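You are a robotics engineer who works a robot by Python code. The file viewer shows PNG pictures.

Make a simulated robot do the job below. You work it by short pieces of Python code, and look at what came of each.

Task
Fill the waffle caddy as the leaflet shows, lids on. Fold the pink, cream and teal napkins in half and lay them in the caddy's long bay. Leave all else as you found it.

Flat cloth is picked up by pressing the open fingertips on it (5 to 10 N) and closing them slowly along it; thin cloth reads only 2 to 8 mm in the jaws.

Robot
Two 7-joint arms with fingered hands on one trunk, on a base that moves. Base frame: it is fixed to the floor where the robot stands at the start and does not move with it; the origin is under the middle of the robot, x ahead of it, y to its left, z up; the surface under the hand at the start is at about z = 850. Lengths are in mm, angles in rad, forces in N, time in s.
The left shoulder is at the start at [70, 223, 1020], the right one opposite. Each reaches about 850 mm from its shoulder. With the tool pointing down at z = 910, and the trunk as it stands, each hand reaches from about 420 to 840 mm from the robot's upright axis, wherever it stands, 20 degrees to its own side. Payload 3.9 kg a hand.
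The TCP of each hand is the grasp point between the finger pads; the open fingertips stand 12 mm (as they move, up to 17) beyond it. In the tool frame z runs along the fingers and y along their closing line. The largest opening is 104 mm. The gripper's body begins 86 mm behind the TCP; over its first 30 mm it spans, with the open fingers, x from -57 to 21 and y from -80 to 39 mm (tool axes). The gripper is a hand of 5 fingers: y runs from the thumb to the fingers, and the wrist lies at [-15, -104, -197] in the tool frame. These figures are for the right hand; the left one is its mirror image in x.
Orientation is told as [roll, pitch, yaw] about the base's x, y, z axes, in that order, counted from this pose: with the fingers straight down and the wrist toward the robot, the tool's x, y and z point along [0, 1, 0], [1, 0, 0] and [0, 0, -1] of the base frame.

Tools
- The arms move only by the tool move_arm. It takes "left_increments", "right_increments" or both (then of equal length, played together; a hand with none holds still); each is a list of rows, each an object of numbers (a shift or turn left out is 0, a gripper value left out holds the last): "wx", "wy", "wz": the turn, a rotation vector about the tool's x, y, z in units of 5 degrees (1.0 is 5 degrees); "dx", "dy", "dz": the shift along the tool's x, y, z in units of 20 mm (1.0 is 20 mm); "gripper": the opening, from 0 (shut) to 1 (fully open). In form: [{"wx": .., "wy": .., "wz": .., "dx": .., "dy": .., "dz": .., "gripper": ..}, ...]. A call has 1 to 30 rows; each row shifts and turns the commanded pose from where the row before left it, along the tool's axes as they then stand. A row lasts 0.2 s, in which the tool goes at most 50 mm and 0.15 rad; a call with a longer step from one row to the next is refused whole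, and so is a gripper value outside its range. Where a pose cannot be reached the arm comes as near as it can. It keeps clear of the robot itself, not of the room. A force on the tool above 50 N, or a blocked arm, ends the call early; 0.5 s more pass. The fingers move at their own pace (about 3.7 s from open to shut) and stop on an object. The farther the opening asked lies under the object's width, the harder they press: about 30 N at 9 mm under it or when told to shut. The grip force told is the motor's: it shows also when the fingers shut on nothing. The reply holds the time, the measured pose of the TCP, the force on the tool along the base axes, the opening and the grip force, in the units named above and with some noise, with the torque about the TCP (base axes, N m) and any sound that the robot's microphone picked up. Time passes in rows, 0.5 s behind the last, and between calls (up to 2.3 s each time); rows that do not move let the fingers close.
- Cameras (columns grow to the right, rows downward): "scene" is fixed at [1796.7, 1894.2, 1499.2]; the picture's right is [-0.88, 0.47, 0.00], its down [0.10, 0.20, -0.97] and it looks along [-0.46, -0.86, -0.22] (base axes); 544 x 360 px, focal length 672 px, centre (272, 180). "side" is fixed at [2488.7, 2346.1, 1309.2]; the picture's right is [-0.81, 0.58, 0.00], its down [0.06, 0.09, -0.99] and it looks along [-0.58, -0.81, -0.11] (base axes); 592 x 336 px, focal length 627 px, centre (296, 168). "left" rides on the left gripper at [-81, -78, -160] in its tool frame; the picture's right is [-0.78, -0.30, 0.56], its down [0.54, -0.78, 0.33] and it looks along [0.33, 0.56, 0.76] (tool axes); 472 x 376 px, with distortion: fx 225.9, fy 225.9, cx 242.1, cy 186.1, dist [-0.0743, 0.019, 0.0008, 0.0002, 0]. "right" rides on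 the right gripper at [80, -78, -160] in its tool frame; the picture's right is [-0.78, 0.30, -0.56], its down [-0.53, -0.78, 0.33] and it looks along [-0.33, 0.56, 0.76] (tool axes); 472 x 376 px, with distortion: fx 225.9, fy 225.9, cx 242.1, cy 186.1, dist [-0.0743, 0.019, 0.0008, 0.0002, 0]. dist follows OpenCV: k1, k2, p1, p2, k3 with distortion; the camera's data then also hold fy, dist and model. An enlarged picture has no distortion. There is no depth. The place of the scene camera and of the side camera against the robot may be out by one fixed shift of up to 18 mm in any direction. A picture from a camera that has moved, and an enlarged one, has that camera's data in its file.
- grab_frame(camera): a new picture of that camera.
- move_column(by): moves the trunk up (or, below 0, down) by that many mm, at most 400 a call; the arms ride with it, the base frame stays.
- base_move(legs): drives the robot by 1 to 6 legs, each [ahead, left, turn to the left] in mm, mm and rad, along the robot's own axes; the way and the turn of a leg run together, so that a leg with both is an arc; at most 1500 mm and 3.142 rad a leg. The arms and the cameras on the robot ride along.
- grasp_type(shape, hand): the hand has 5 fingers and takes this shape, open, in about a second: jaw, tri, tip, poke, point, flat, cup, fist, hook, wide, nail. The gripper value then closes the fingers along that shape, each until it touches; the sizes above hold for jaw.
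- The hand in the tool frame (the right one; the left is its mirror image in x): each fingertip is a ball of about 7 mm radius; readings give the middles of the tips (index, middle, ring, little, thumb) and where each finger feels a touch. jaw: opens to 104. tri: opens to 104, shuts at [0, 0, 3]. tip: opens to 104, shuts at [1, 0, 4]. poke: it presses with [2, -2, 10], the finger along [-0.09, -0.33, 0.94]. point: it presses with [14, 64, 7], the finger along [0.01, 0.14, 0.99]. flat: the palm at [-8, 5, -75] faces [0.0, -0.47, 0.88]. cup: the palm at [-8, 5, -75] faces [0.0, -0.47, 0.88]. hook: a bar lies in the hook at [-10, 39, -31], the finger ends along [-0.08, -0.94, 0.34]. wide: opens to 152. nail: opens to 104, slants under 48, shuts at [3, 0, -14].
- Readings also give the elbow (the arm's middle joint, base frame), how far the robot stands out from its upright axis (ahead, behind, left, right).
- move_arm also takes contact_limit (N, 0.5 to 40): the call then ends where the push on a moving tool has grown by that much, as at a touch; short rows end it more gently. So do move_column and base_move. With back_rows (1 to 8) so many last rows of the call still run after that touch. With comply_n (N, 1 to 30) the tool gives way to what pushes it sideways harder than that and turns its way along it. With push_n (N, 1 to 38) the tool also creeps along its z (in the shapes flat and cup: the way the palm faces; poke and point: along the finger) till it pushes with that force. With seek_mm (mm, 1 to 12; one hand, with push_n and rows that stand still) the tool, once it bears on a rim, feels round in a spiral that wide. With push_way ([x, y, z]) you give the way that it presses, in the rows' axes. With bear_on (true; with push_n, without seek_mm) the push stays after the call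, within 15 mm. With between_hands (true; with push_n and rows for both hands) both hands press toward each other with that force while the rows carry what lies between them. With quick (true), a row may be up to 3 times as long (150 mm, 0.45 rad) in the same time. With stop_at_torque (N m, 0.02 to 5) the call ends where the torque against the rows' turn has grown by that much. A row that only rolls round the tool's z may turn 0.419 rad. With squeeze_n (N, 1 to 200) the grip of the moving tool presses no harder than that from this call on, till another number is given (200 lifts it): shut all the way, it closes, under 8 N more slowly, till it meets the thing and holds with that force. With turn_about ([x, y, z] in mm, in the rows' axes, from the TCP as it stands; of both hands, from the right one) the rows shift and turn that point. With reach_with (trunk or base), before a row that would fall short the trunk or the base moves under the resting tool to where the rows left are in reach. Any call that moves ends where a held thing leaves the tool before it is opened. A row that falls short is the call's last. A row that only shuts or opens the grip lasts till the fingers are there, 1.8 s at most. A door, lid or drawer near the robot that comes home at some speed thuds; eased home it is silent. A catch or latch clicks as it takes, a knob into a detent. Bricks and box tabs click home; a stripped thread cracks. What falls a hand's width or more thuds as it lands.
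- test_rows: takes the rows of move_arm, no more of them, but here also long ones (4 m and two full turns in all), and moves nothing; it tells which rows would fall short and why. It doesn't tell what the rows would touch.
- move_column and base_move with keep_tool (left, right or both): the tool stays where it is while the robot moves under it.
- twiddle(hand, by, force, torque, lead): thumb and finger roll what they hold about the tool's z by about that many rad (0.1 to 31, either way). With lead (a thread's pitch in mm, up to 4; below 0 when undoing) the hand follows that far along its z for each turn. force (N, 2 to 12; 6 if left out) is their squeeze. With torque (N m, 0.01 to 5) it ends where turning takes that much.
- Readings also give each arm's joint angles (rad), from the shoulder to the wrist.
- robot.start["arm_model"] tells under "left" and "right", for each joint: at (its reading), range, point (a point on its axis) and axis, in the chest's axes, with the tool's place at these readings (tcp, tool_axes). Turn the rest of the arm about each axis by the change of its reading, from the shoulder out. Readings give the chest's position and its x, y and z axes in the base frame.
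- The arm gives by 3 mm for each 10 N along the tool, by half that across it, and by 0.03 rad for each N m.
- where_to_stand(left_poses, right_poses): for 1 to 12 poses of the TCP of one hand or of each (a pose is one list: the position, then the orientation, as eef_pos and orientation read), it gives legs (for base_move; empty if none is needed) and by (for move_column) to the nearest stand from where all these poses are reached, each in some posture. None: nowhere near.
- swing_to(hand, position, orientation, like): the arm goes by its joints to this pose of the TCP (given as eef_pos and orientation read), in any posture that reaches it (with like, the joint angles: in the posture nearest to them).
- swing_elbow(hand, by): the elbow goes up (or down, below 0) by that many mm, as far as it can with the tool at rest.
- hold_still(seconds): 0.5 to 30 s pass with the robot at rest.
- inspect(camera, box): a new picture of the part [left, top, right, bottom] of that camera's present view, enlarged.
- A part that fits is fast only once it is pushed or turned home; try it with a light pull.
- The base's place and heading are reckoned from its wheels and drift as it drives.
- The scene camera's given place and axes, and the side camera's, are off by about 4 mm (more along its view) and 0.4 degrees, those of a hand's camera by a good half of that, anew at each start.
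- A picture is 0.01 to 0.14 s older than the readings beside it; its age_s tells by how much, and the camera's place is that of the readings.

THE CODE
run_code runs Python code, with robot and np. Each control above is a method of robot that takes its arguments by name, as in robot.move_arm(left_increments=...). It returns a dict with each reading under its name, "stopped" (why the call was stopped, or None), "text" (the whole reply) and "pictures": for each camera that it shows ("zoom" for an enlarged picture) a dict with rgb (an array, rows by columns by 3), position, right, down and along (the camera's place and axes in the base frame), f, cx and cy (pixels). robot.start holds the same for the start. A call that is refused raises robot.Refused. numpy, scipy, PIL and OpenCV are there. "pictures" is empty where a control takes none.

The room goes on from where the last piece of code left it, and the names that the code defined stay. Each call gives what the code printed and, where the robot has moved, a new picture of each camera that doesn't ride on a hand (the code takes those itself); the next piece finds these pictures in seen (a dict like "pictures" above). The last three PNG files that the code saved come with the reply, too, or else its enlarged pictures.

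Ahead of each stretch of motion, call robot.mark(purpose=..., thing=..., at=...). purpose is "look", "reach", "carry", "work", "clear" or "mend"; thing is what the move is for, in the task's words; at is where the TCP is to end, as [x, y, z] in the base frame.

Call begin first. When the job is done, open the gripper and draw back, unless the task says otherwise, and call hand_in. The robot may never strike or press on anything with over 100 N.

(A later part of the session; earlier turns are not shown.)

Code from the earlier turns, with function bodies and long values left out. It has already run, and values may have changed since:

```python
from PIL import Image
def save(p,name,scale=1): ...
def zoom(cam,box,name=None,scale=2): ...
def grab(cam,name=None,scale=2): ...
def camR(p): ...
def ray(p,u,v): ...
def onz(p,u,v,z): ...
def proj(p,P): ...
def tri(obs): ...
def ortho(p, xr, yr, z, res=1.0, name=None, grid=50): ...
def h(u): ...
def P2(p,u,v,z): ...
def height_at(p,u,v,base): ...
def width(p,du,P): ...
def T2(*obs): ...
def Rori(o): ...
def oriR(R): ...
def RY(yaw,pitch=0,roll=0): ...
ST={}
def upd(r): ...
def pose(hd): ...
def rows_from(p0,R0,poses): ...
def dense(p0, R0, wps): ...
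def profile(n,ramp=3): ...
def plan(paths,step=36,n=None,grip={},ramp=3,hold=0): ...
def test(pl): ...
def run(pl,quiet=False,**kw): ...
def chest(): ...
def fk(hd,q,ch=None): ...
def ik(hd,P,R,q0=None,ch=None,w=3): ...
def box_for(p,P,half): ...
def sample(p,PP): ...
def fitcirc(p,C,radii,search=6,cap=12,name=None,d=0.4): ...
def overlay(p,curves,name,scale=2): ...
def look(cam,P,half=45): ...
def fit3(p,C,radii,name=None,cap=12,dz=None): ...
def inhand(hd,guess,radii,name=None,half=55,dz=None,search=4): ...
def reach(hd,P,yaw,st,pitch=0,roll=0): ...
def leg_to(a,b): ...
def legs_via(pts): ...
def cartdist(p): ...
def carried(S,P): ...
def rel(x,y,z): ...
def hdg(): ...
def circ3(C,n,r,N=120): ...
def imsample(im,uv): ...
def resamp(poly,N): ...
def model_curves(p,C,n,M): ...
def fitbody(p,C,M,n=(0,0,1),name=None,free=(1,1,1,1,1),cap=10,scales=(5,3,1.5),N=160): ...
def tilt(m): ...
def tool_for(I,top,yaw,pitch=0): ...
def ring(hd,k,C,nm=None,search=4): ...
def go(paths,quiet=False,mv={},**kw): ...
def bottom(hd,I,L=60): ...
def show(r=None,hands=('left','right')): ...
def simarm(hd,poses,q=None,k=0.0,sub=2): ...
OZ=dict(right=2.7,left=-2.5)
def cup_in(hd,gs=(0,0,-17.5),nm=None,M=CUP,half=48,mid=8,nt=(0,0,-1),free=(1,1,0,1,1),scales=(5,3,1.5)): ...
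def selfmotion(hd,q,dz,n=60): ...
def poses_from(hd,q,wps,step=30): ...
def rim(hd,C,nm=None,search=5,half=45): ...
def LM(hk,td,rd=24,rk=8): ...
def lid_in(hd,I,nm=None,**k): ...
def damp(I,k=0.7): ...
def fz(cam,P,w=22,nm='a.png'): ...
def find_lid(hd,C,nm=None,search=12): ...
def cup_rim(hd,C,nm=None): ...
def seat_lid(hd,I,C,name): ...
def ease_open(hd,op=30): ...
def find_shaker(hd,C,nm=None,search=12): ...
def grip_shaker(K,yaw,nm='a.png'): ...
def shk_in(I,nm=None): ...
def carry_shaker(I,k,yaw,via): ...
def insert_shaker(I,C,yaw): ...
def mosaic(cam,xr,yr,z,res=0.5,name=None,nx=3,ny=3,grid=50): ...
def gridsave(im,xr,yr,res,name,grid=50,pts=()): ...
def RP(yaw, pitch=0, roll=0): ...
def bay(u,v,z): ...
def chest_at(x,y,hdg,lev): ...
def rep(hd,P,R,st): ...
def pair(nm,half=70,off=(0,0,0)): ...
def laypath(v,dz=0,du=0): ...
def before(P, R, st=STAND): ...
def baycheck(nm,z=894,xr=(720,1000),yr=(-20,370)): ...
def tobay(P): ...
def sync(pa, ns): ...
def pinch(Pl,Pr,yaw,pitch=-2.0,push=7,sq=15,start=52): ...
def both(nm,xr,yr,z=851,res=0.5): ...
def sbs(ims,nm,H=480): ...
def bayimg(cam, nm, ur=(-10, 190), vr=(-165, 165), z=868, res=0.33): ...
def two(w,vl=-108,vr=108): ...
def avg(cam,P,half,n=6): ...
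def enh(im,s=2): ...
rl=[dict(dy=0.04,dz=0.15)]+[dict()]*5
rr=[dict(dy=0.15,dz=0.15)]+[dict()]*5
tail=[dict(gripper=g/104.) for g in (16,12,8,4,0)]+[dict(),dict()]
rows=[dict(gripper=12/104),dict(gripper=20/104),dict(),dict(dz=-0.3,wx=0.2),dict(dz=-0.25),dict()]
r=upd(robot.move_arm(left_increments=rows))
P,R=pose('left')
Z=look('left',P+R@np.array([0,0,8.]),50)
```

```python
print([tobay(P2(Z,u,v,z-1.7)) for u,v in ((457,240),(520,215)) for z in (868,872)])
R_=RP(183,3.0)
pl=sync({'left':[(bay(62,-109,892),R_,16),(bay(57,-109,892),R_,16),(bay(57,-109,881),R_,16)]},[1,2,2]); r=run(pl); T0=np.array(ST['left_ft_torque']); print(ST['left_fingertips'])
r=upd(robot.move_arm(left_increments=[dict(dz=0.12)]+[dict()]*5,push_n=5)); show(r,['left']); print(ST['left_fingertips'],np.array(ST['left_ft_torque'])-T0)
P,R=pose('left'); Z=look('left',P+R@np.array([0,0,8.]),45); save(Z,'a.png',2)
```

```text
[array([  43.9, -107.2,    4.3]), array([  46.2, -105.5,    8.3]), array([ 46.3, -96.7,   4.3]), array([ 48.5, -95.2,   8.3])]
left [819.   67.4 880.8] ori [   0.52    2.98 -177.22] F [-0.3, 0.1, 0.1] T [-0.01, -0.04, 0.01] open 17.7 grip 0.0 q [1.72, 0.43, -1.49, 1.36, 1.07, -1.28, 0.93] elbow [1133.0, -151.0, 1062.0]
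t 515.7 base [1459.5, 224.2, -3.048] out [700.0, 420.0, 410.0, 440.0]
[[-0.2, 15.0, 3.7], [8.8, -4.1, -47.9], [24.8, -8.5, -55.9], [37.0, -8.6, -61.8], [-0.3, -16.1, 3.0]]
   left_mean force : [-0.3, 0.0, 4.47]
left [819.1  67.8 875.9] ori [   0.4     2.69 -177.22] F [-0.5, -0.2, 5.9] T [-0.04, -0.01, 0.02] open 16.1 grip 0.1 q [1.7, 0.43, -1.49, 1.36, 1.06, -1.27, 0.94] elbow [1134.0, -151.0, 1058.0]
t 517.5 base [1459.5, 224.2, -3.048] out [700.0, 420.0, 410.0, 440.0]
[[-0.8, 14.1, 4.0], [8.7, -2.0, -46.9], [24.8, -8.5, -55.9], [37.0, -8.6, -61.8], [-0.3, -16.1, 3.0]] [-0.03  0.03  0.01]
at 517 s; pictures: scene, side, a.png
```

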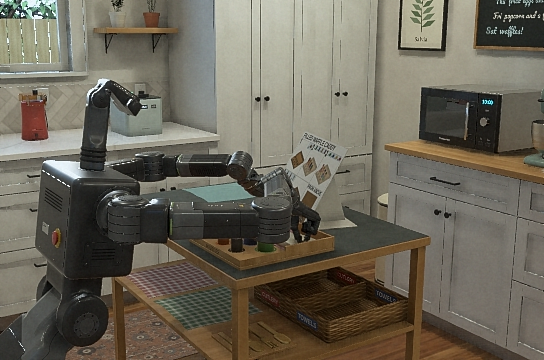

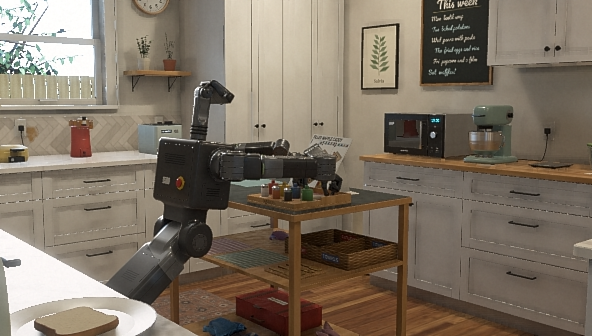

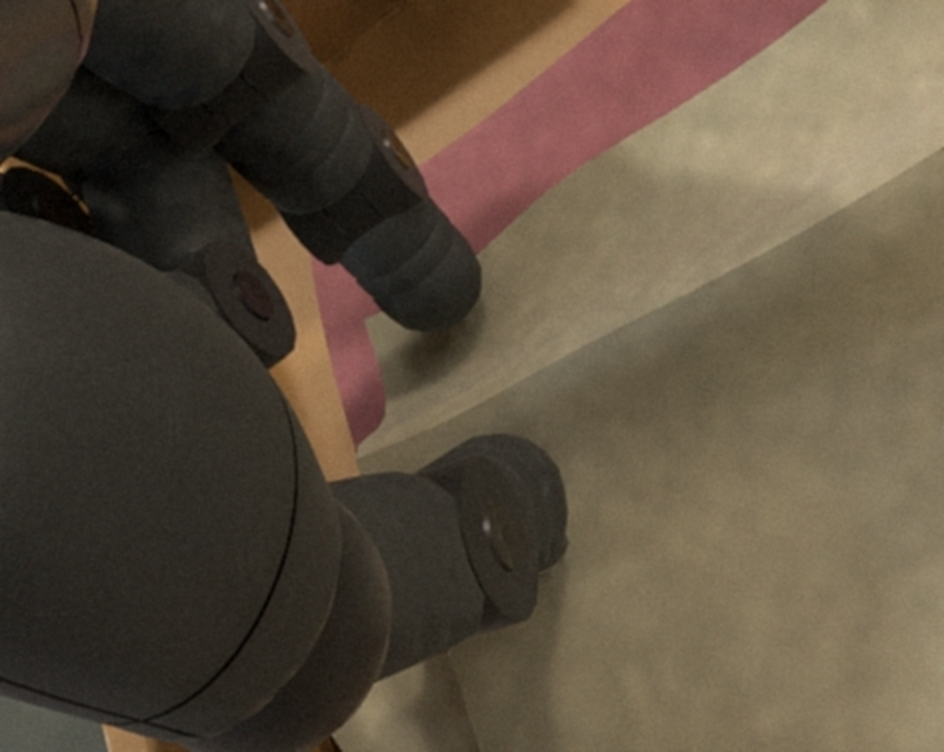

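```python
rows=[dict(gripper=23/104),dict(gripper=30/104),dict()]
r=upd(robot.move_arm(left_increments=rows,push_n=4)); print(ST['left_fingertips'],r['stopped'])
r=upd(robot.move_arm(left_increments=[dict(dz=-0.3),dict(dz=-0.3),dict(gripper=17/104),dict()])); show(r,['left']); print(ST['left_fingertips'])
P,R=pose('left'); Z=look('left',P+R@np.array([0,0,8.]),45); save(Z,'a.png',2); print(tobay(P),tobay(P+R@np.array(ST['left_fingertips'][0])))
```

```text
[[-0.1, 26.0, 3.8], [8.7, -2.0, -46.9], [24.9, -6.8, -55.6], [37.0, -8.6, -61.8], [0.2, -21.9, 2.7]] None
   left_mean force : [-0.37, 0.23, -0.09]
left [818.9  67.5 885.5] ori [   0.23    3.32 -177.22] F [-0.3, 0.2, 0.0] T [-0.04, -0.03, 0.01] open 18.2 grip 0.0 q [1.72, 0.43, -1.47, 1.35, 1.08, -1.29, 0.92] elbow [1133.0, -150.0, 1063.0]
t 521.0 base [1459.5, 224.2, -3.048] out [700.0, 420.0, 410.0, 440.0]
[[-0.9, 11.9, 3.1], [9.4, -4.1, -48.3], [24.9, -6.8, -55.6], [37.0, -8.6, -61.8], [0.7, -14.0, 2.0]]
[  56.9 -109.2   23.5] [  45.2 -107.9   19.7]
at 521 s; pictures: scene, side, a.png
```

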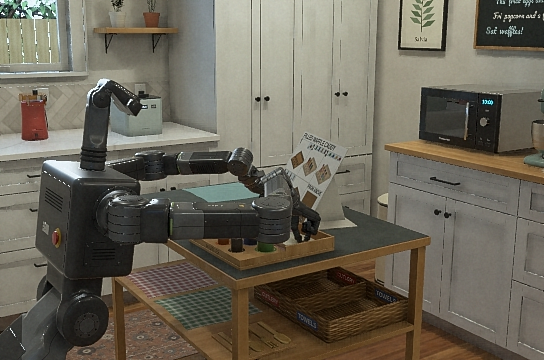

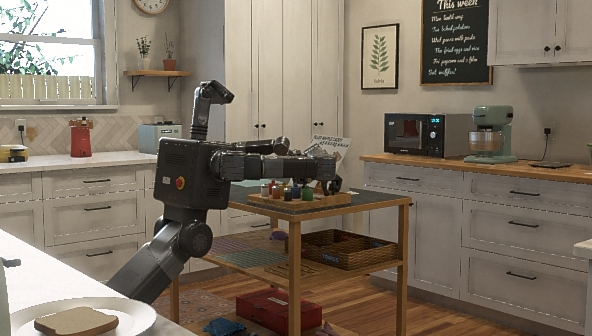

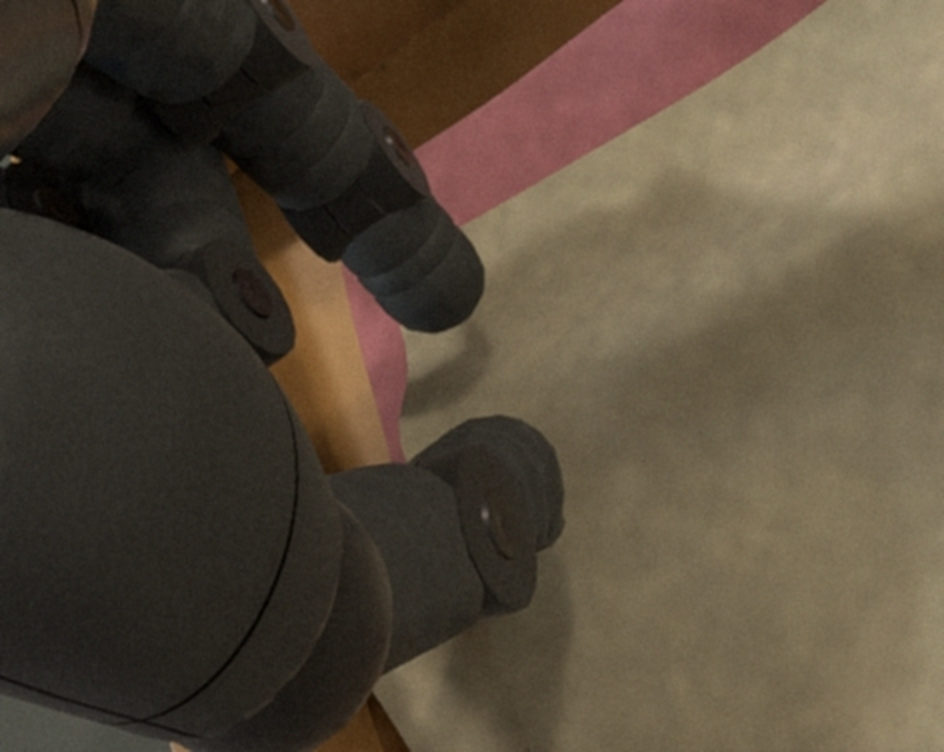

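```python
E=[tobay(P2(Z,u,v,z-1.7)) for u,v in ((462,225),(405,350),(400,440)) for z in (868,872)]; print(E)
ue=(E[0][0]+E[1][0])/2
R_=RP(183,2.7); uc=ue+1.5+15
pl=sync({'left':[(bay(uc,-103,888),R_,18),(bay(uc,-103,881),R_,18)]},[2,1]); r=run(pl); T0=np.array(ST['left_ft_torque']); print(ST['left_fingertips'])
r=upd(robot.move_arm(left_increments=[dict(dz=0.12)]+[dict()]*5,push_n=5.5)); show(r,['left']); print(ST['left_fingertips'],np.array(ST['left_ft_torque'])-T0)
P,R=pose('left'); Z=look('left',P+R@np.array([0,0,8.]),45); save(Z,'a.png',2)
```

```text
[array([  34.2, -107.8,    4.3]), array([  36.3, -106.1,    8.3]), array([  44.6, -122.6,    4.3]), array([  46.4, -120.6,    8.3]), array([  54.7, -128.2,    4.3]), array([  56.4, -126.1,    8.3])]
left [813.7  73.7 881.1] ori [   0.      2.18 -176.99] F [-0.3, 0.1, 0.1] T [-0.02, -0.04, 0.01] open 17.4 grip 0.1 q [1.71, 0.41, -1.48, 1.34, 1.06, -1.27, 0.94] elbow [1131.0, -145.0, 1059.0]
t 522.0 base [1459.5, 224.2, -3.048] out [700.0, 420.0, 410.0, 440.0]
[[0.0, 14.8, 4.3], [9.4, -4.3, -47.1], [25.0, -7.2, -56.4], [36.9, -7.6, -61.9], [-0.6, -16.4, 2.6]]
   left_mean force : [-0.56, -0.23, 4.67]
left [813.6  73.9 876. ] ori [   0.      1.89 -176.93] F [-0.2, -0.4, 6.6] T [-0.03, 0.03, 0.01] open 16.1 grip 0.1 q [1.7, 0.42, -1.48, 1.34, 1.04, -1.26, 0.95] elbow [1131.0, -146.0, 1056.0]
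t 523.8 base [1459.5, 224.2, -3.048] out [700.0, 420.0, 410.0, 440.0]
[[0.0, 14.8, 4.3], [9.4, -4.3, -47.1], [25.0, -7.2, -56.4], [36.9, -7.6, -61.9], [-0.6, -16.4, 2.6]] [-0.01  0.07  0.  ]
at 524 s; pictures: scene, side, a.png
```

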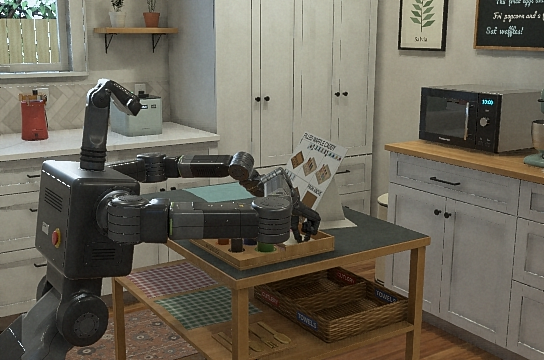

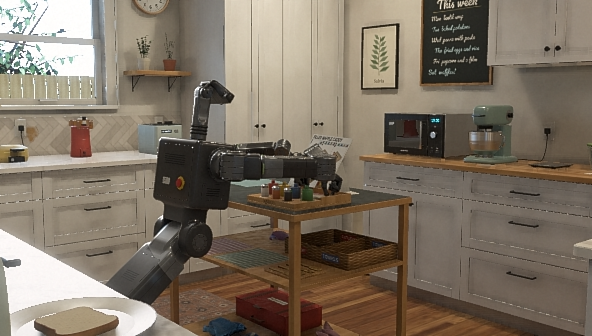

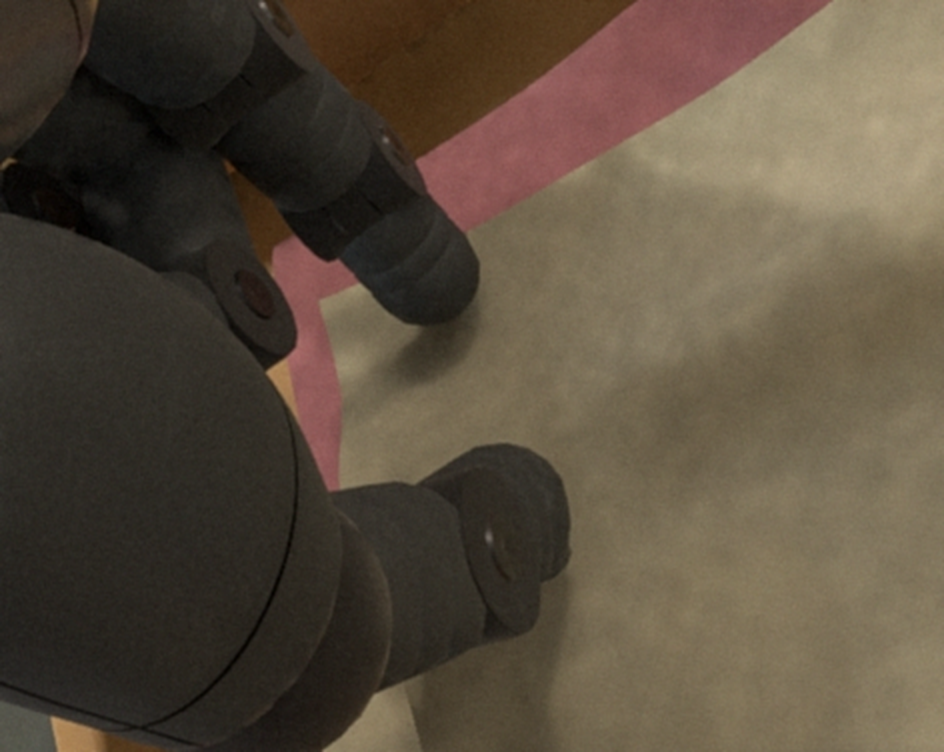

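```python
rows=[dict(wx=-0.1),dict()]+[dict(gripper=g/104.) for g in (13,9,5,0)]+[dict(),dict()]
r=upd(robot.move_arm(left_increments=rows,push_n=5.5,squeeze_n=10)); show(r,['left']); print(ST['left_fingertips'])
pair('a.png',45,(0,0,8))
ft=np.array(ST['left_fingertips']); ok=np.linalg.norm(ft[0]-ft[4])>12.5; print(ok)
if ok:
    a=tobay(pose('left')[0]); b=tobay(pose('right')[0])
    r=go({'left':[(bay(a[0]+8,a[1],914),RY(184))],'right':[(bay(b[0],b[1],914),RY(184))]},step=9); print(ST['left_fingertips'],ST['right_fingertips'])
    pair('b.png',60,(0,0,10)); fz('scene',bay(60,100,900),22,'c.png')
```

```text
left_mean force : [-0.17, -0.09, 4.95]
left [813.4  73.8 874.2] ori [  -0.11    1.72 -176.99] F [-0.6, -0.2, 6.1] T [-0.02, -0.06, 0.0] open 7.3 grip 10.3 q [1.69, 0.42, -1.48, 1.35, 1.03, -1.26, 0.95] elbow [1131.0, -146.0, 1055.0]
t 526.1 base [1459.5, 224.2, -3.048] out [700.0, 420.0, 410.0, 440.0]
[[-2.0, 6.7, 3.0], [7.6, -2.4, -59.5], [25.1, -4.6, -64.8], [37.0, -6.5, -70.1], [0.3, -8.1, 1.9]]
True
left [821.2  75.2 911. ] ori [   0.17    0.4  -176.01] F [-0.3, 0.2, -0.2] T [-0.01, -0.03, 0.01] open 7.3 grip 10.1 q [1.74, 0.43, -1.45, 1.41, 1.04, -1.34, 0.98] elbow [1134.0, -150.9, 1071.0]
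right [815.4 281.1 910.4] ori [  -0.11    0.   -176.18] F [0.7, 0.2, -0.8] T [-0.06, 0.14, -0.02] open 7.8 grip 10.0 q [1.73, 0.52, -1.43, 1.51, 1.01, -1.37, 1.03] elbow [1079.0, 558.0, 1066.0]
t 528.4 base [1459.5, 224.2, -3.048] out [690.0, 420.0, 410.0, 440.0]
[[-2.0, 6.7, 3.0], [7.6, -2.4, -59.5], [25.1, -4.6, -64.8], [37.0, -6.5, -70.1], [0.3, -8.1, 1.9]] [[2.1, 6.0, 2.5], [-8.6, -2.3, -58.5], [-24.7, -3.4, -66.0], [-36.8, -5.7, -70.0], [-1.1, -7.6, 2.2]]
at 530 s; pictures: scene, side, a.png, b.png, c.png
```

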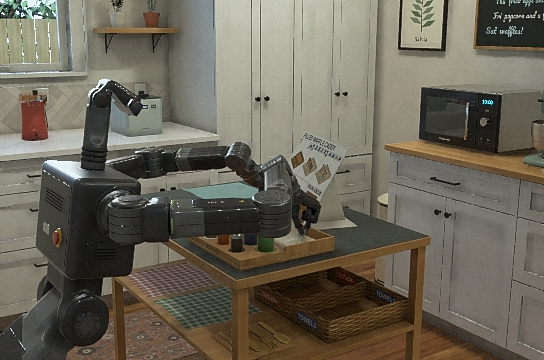

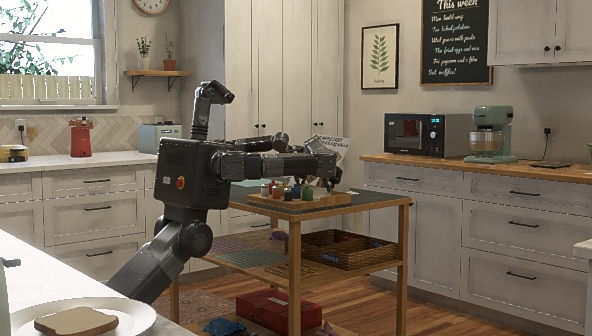

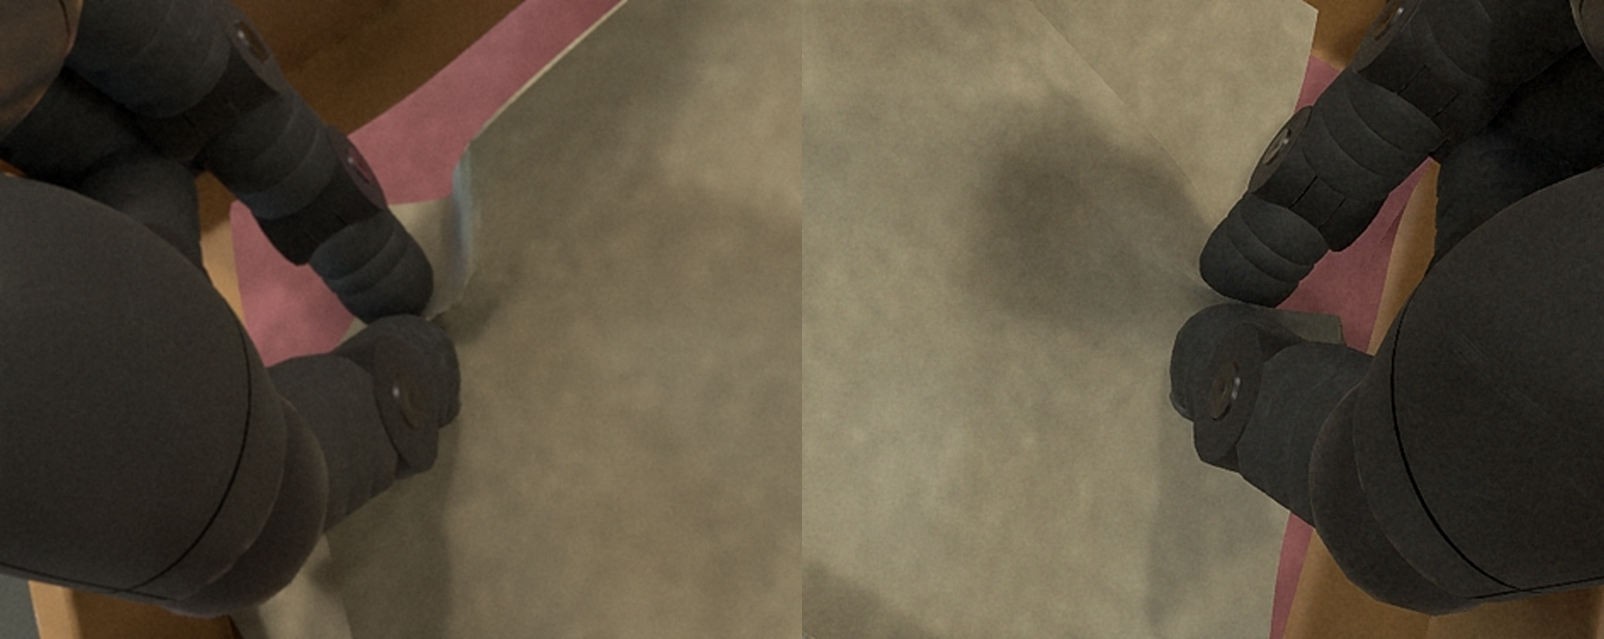

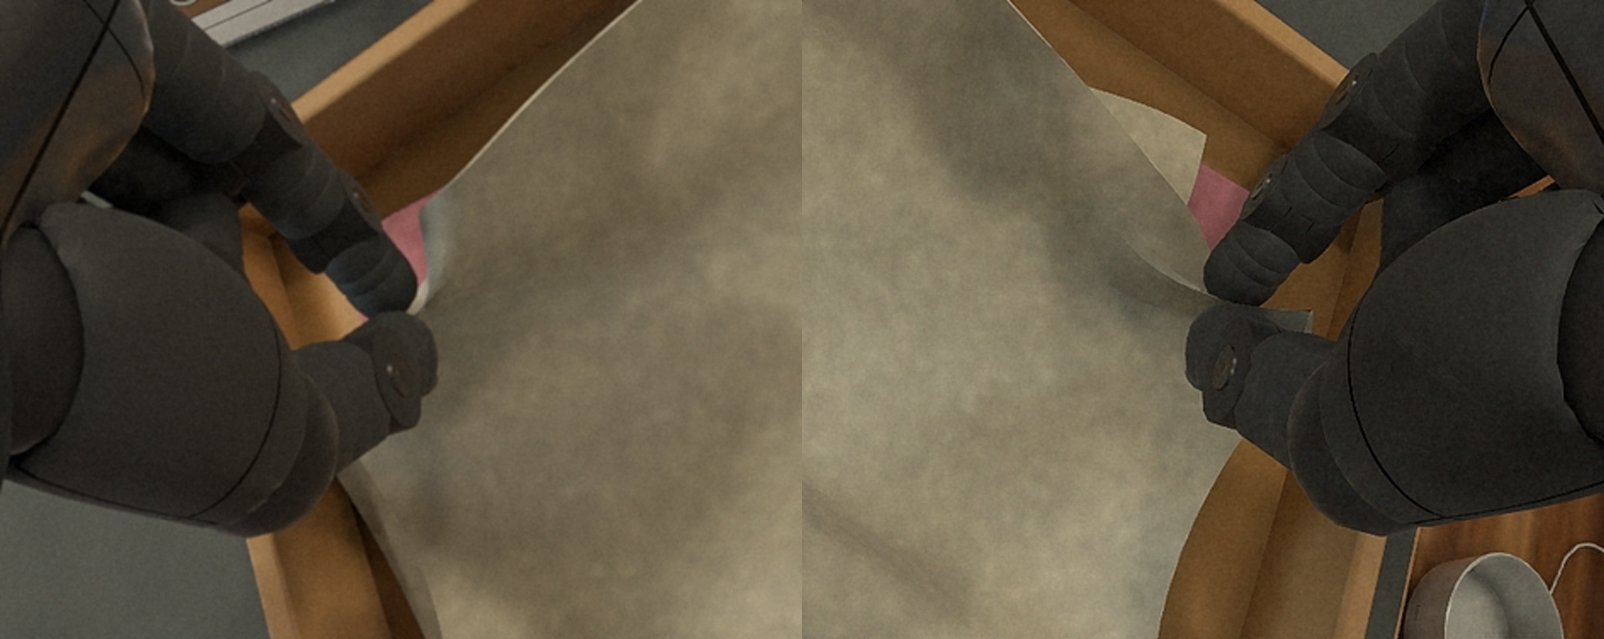

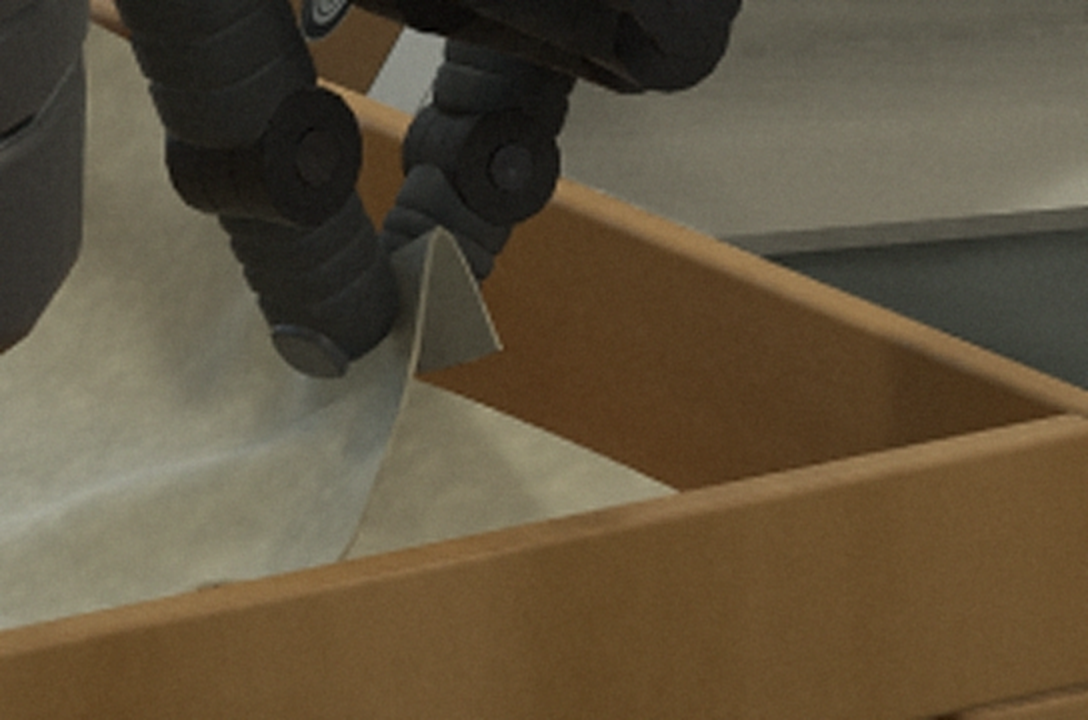

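```python
pa={'left':[(bay(80,-108,965),RY(185)),(bay(85,-112,1060),RY(185)),(bay(55,-114,1150),RY(185))],
    'right':[(bay(82,104,965),RY(185)),(bay(85,104,1060),RY(185)),(bay(55,104,1150),RY(185))]}
pl=sync(pa,[3,5,5]); t=robot.test_rows(**pl); assert 'every row is in reach' in t['text'],t['text']
r=run(pl); print(ST['left_fingertips'],ST['right_fingertips'])
Pl,Rl=pose('left'); Pr,Rr=pose('right')
A=look('left',Pl+Rl@np.array([0,0,60.]),130); B=look('right',Pr+Rr@np.array([0,0,60.]),130); sbs([A,B],'a.png',640)
fz('scene',bay(55,0,1020),75,'b.png'); fz('side',bay(55,0,1020),62,'c.png')
```

```text
left [ 818.    61.3 1150.2] ori [  -0.11    0.11 -174.98] F [-0.4, 0.4, -0.1] T [0.02, -0.03, -0.02] open 7.3 grip 10.1 q [2.13, 0.25, -1.3, 0.94, 1.26, -1.6, 0.65] elbow [1141.0, -94.0, 1195.0]
right [ 797.3  280.1 1149.8] ori [   0.      0.17 -174.81] F [0.7, -0.3, -0.8] T [-0.07, 0.13, -0.01] open 7.8 grip 9.7 q [2.12, 0.28, -1.27, 0.96, 1.24, -1.61, 0.63] elbow [1087.0, 486.0, 1191.0]
t 532.7 base [1459.5, 224.2, -3.048] out [700.0, 420.0, 360.0, 370.0]
[[-2.0, 6.7, 3.0], [7.6, -2.4, -59.5], [25.1, -4.6, -64.8], [37.0, -6.5, -70.1], [0.3, -8.1, 1.9]] [[2.1, 6.0, 2.5], [-8.6, -2.3, -58.5], [-24.7, -3.4, -66.0], [-36.8, -5.7, -70.0], [-1.1, -7.6, 2.2]]
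at 535 s; pictures: scene, side, a.png, b.png, c.png
```

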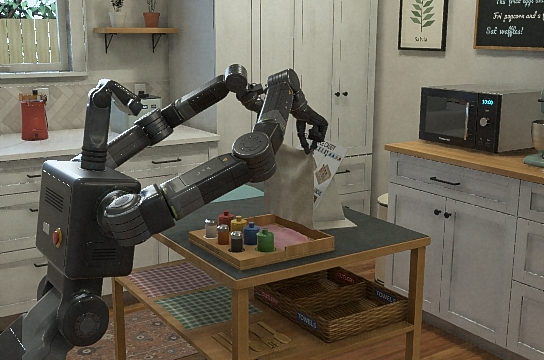

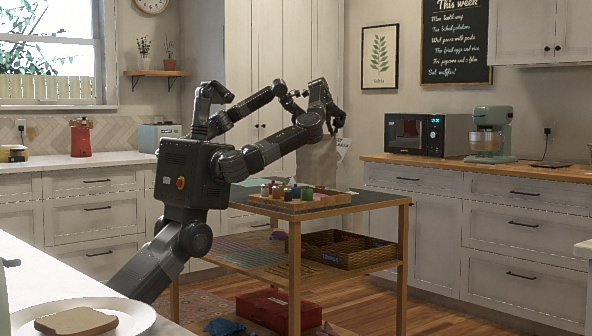

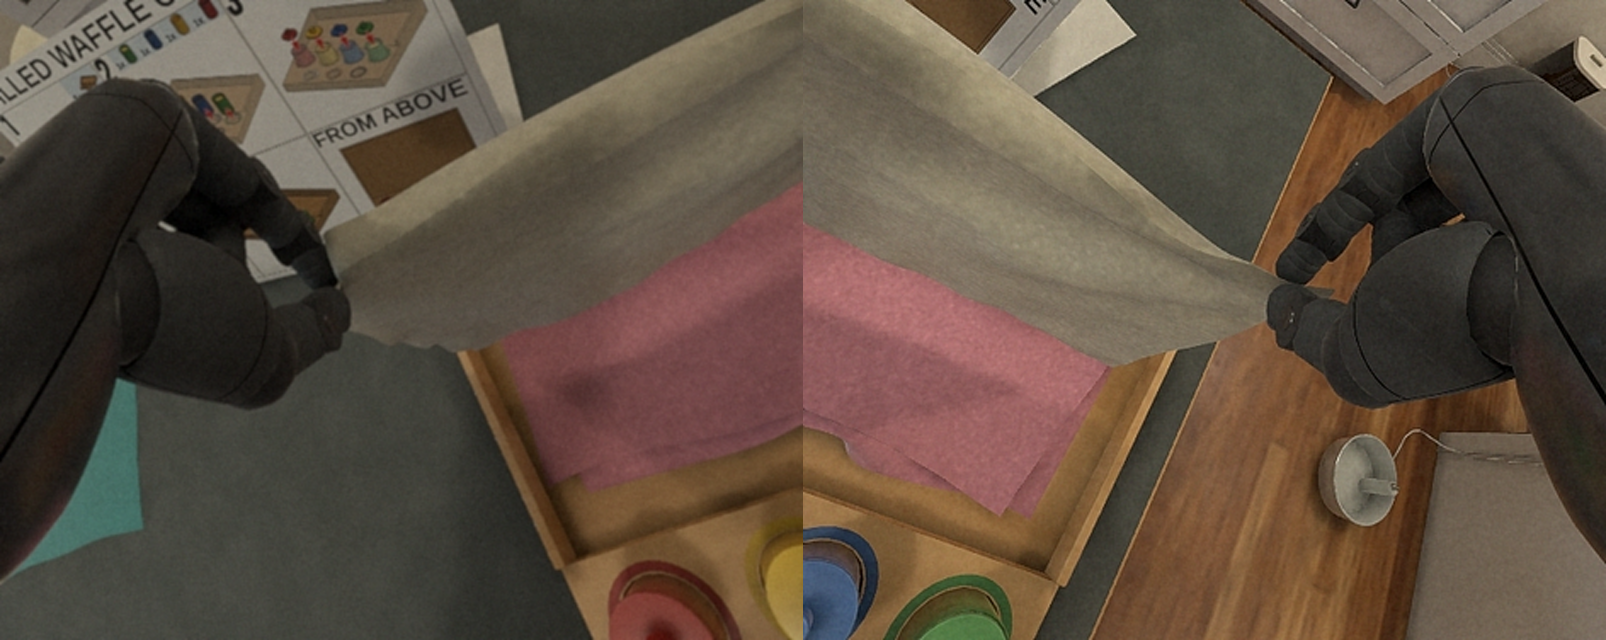

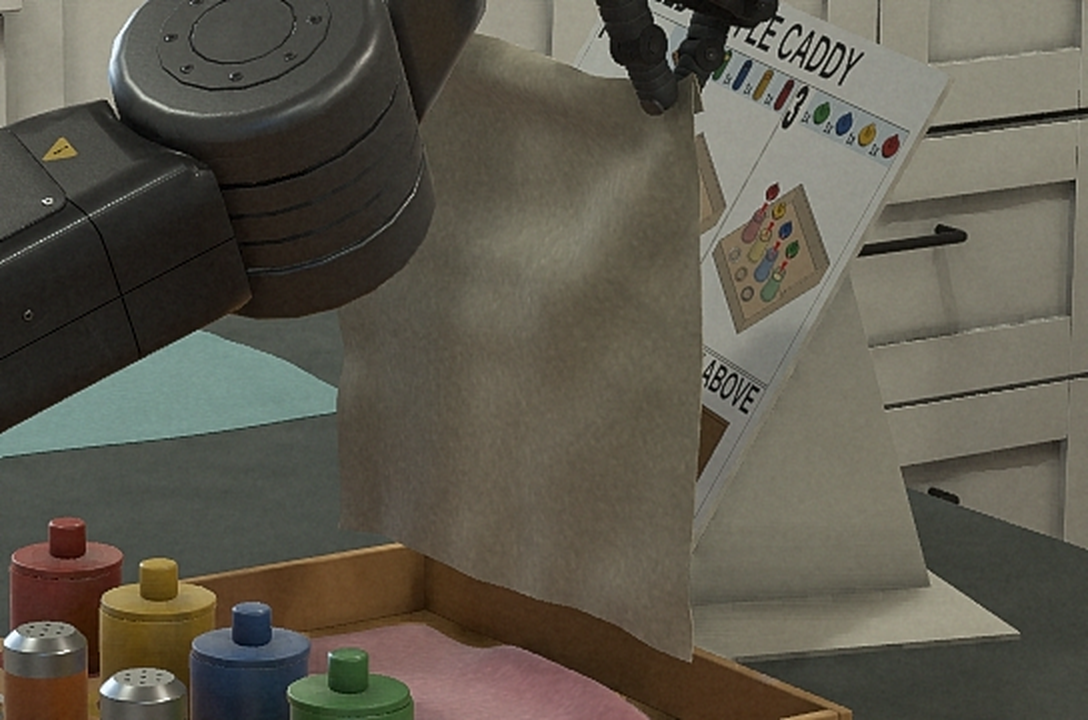

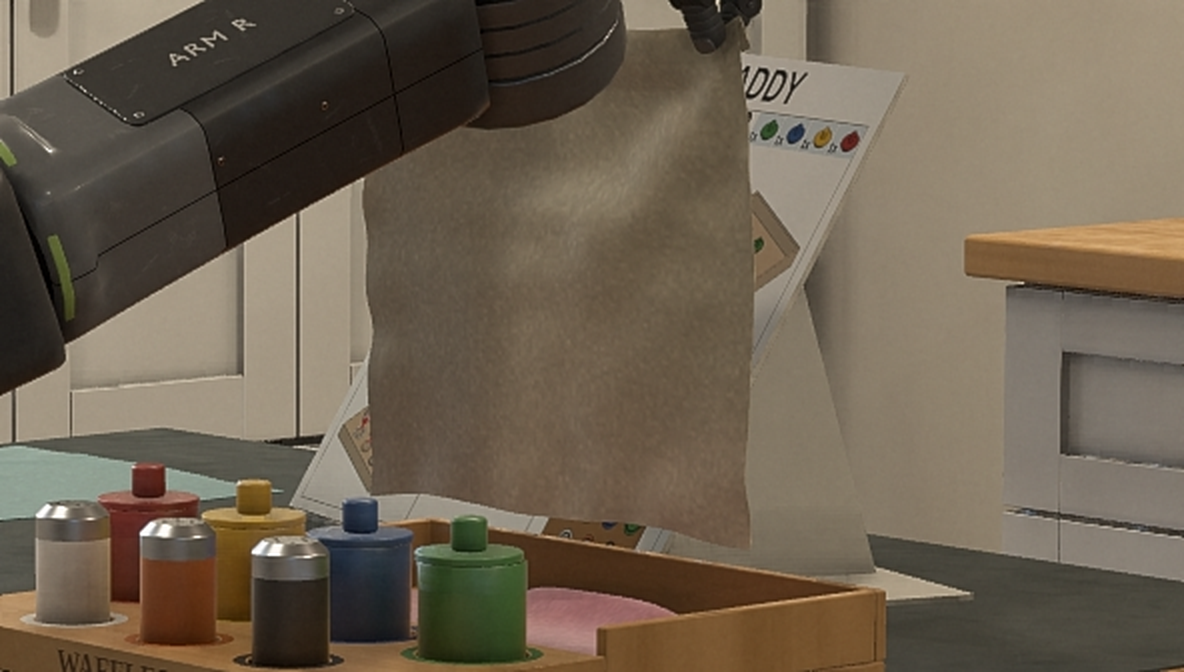

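```python
s=640/376
cl=tobay(P2(A,478/s*2,352/s*2,907-2.5)); cr=tobay(P2(B,(1110-803)/s*2,367/s*2,904.5+2.7)); cm=tobay(P2(A,660/s*2,268/s*2,905)); print(cl,cr,cm,tobay(Pl),tobay(Pr))
dv=-(cl[1]+cr[1])/2-2; print(dv); dv=float(np.clip(dv,-3,10))
robot.mark(purpose='work',thing='cream napkin',at=bay(40,-5+dv,891).tolist())
pl=sync(two([(30,276),(22,261),(31,250),(47,235),(73,212),(103,182),(133,152),(152,128),(134,112),(102,81),(70,51),(50,35),(42,30)],-114+dv,104+dv),[2,2,1,1,2,2,2,3,2,2,2,2,2])
t=robot.test_rows(**pl); assert 'every row is in reach' in t['text'],t['text']
r=run(pl); pair('a.png',120,(0,-25,15)); fz('scene',bay(70,0,895),52,'b.png')
Image.fromarray(np.vstack([bayimg('left',None,res=0.4,z=872),bayimg('right',None,res=0.4,z=872)])).save('c.png')
```

```text
[  41.7 -139.    42.5] [ 57.  118.6  45.2] [ 45.3 -13.   43. ] [  55.4 -115.3  288.2] [ 54.2 104.4 287.8]
8.200000000000003
left [802.2  69.5 891.9] ori [   0.11   -0.4  -174.98] F [0.0, 0.1, -0.1] T [0.0, 0.0, 0.0] open 7.3 grip 10.1 q [1.71, 0.41, -1.46, 1.33, 1.01, -1.28, 0.97] elbow [1131.0, -144.0, 1062.0]
right [784.4 287.  892. ] ori [  -0.11    0.11 -174.81] F [0.7, 0.0, -0.7] T [-0.04, 0.13, -0.02] open 7.8 grip 10.0 q [1.7, 0.49, -1.43, 1.37, 1.01, -1.28, 0.93] elbow [1076.0, 548.0, 1057.0]
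t 540.6 base [1459.5, 224.2, -3.048] out [710.0, 420.0, 410.0, 430.0]
at 541 s; pictures: scene, side, a.png, b.png, c.png
```

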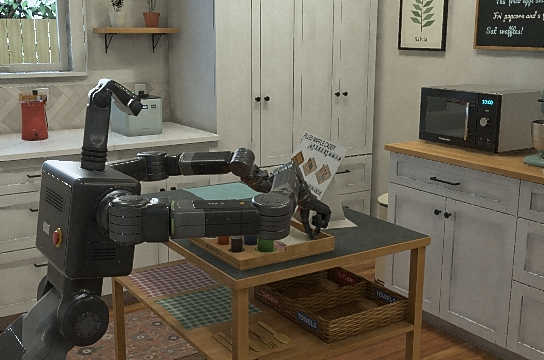

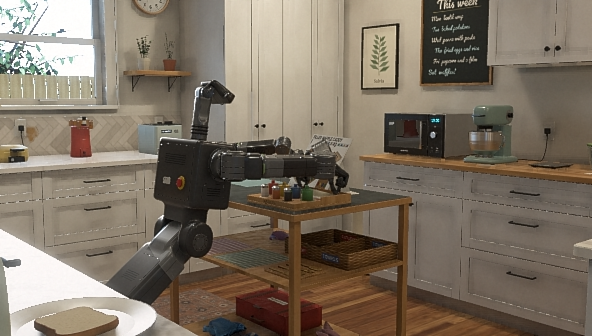

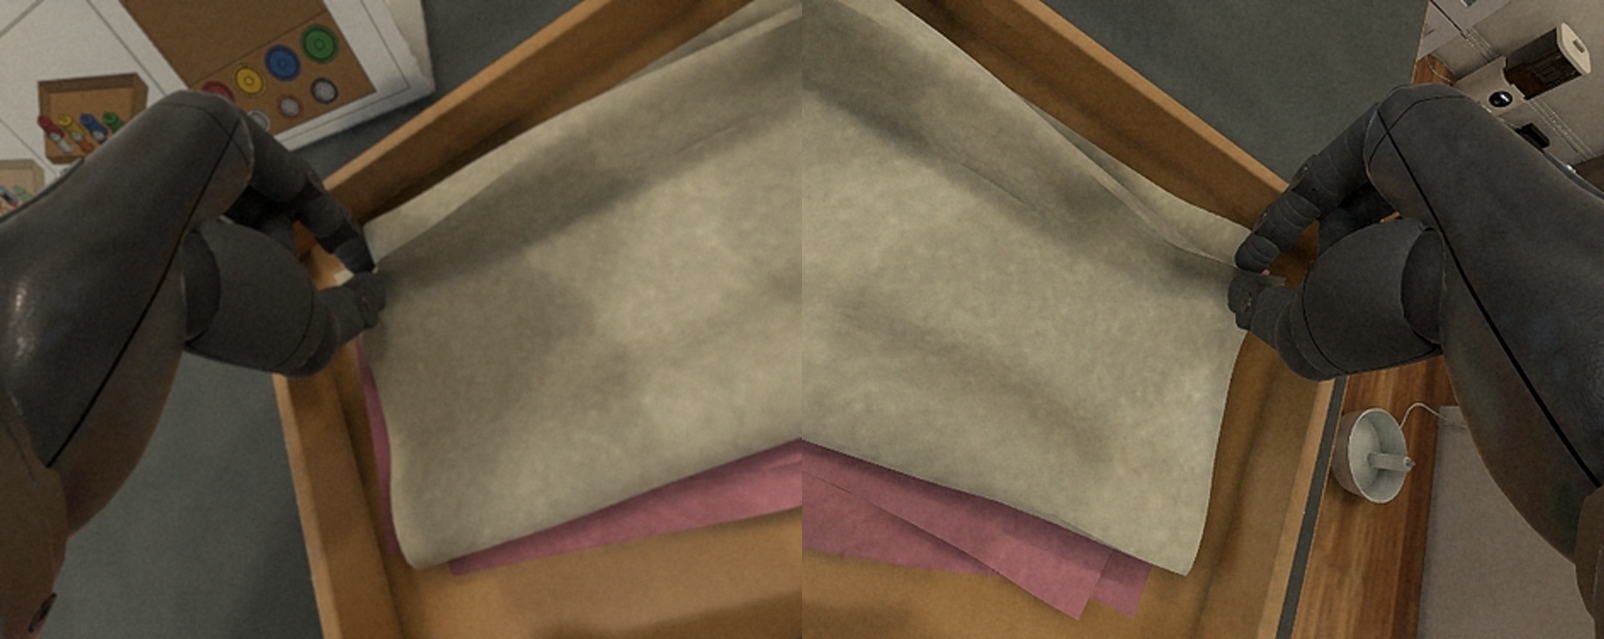

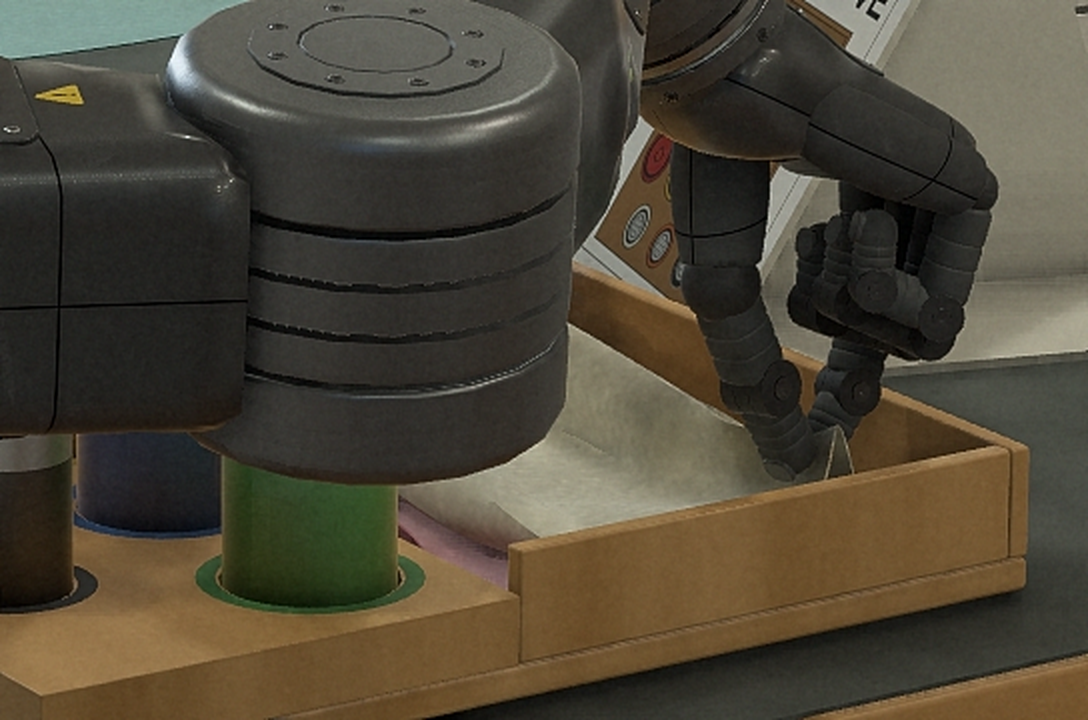

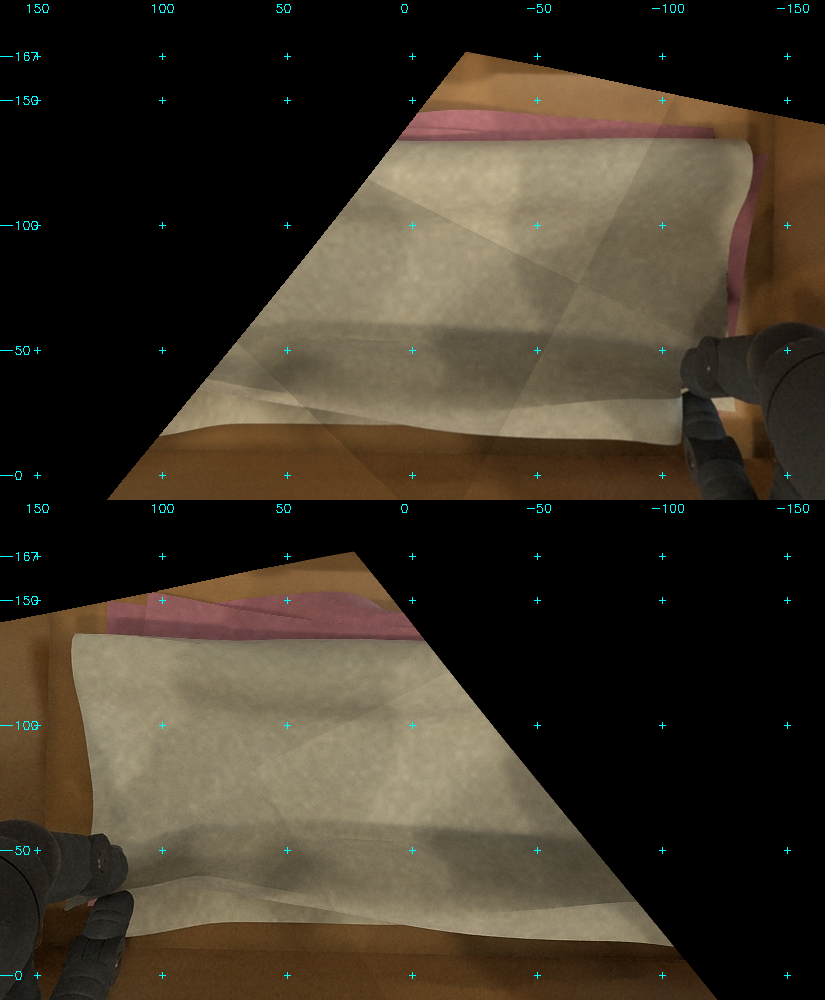

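```python
robot.mark(purpose='clear',thing='cream napkin',at=bay(70,3,985).tolist())
pl=sync(two([(42,31,0,20),(42,32,0,20),(42,55,0,24),(70,123,0,30)],-114+dv,104+dv),[2,2,2,4])
t=robot.test_rows(**pl); assert 'every row is in reach' in t['text'],t['text']
r=run(pl); pair('a.png',110,(0,-10,105)); fz('scene',bay(70,0,890),46,'b.png')
Image.fromarray(np.vstack([bayimg('left',None,res=0.4,z=874),bayimg('right',None,res=0.4,z=874)])).save('c.png')
```

```text
left [831.2  72.1 984.7] ori [  -0.11    0.4  -174.98] F [-0.9, 0.2, 0.0] T [-0.02, -0.11, 0.0] open 30.2 grip 0.0 q [1.87, 0.43, -1.4, 1.4, 1.13, -1.44, 0.95] elbow [1137.0, -151.0, 1109.0]
right [812.2 289.4 983.8] ori [   0.     0.  -175.1] F [0.6, 0.1, -0.8] T [-0.05, 0.14, -0.03] open 29.9 grip 0.1 q [1.85, 0.51, -1.38, 1.45, 1.13, -1.45, 0.92] elbow [1081.0, 556.0, 1103.0]
t 543.8 base [1459.5, 224.2, -3.048] out [690.0, 420.0, 420.0, 440.0]
at 544 s; pictures: scene, side, a.png, b.png, c.png
```

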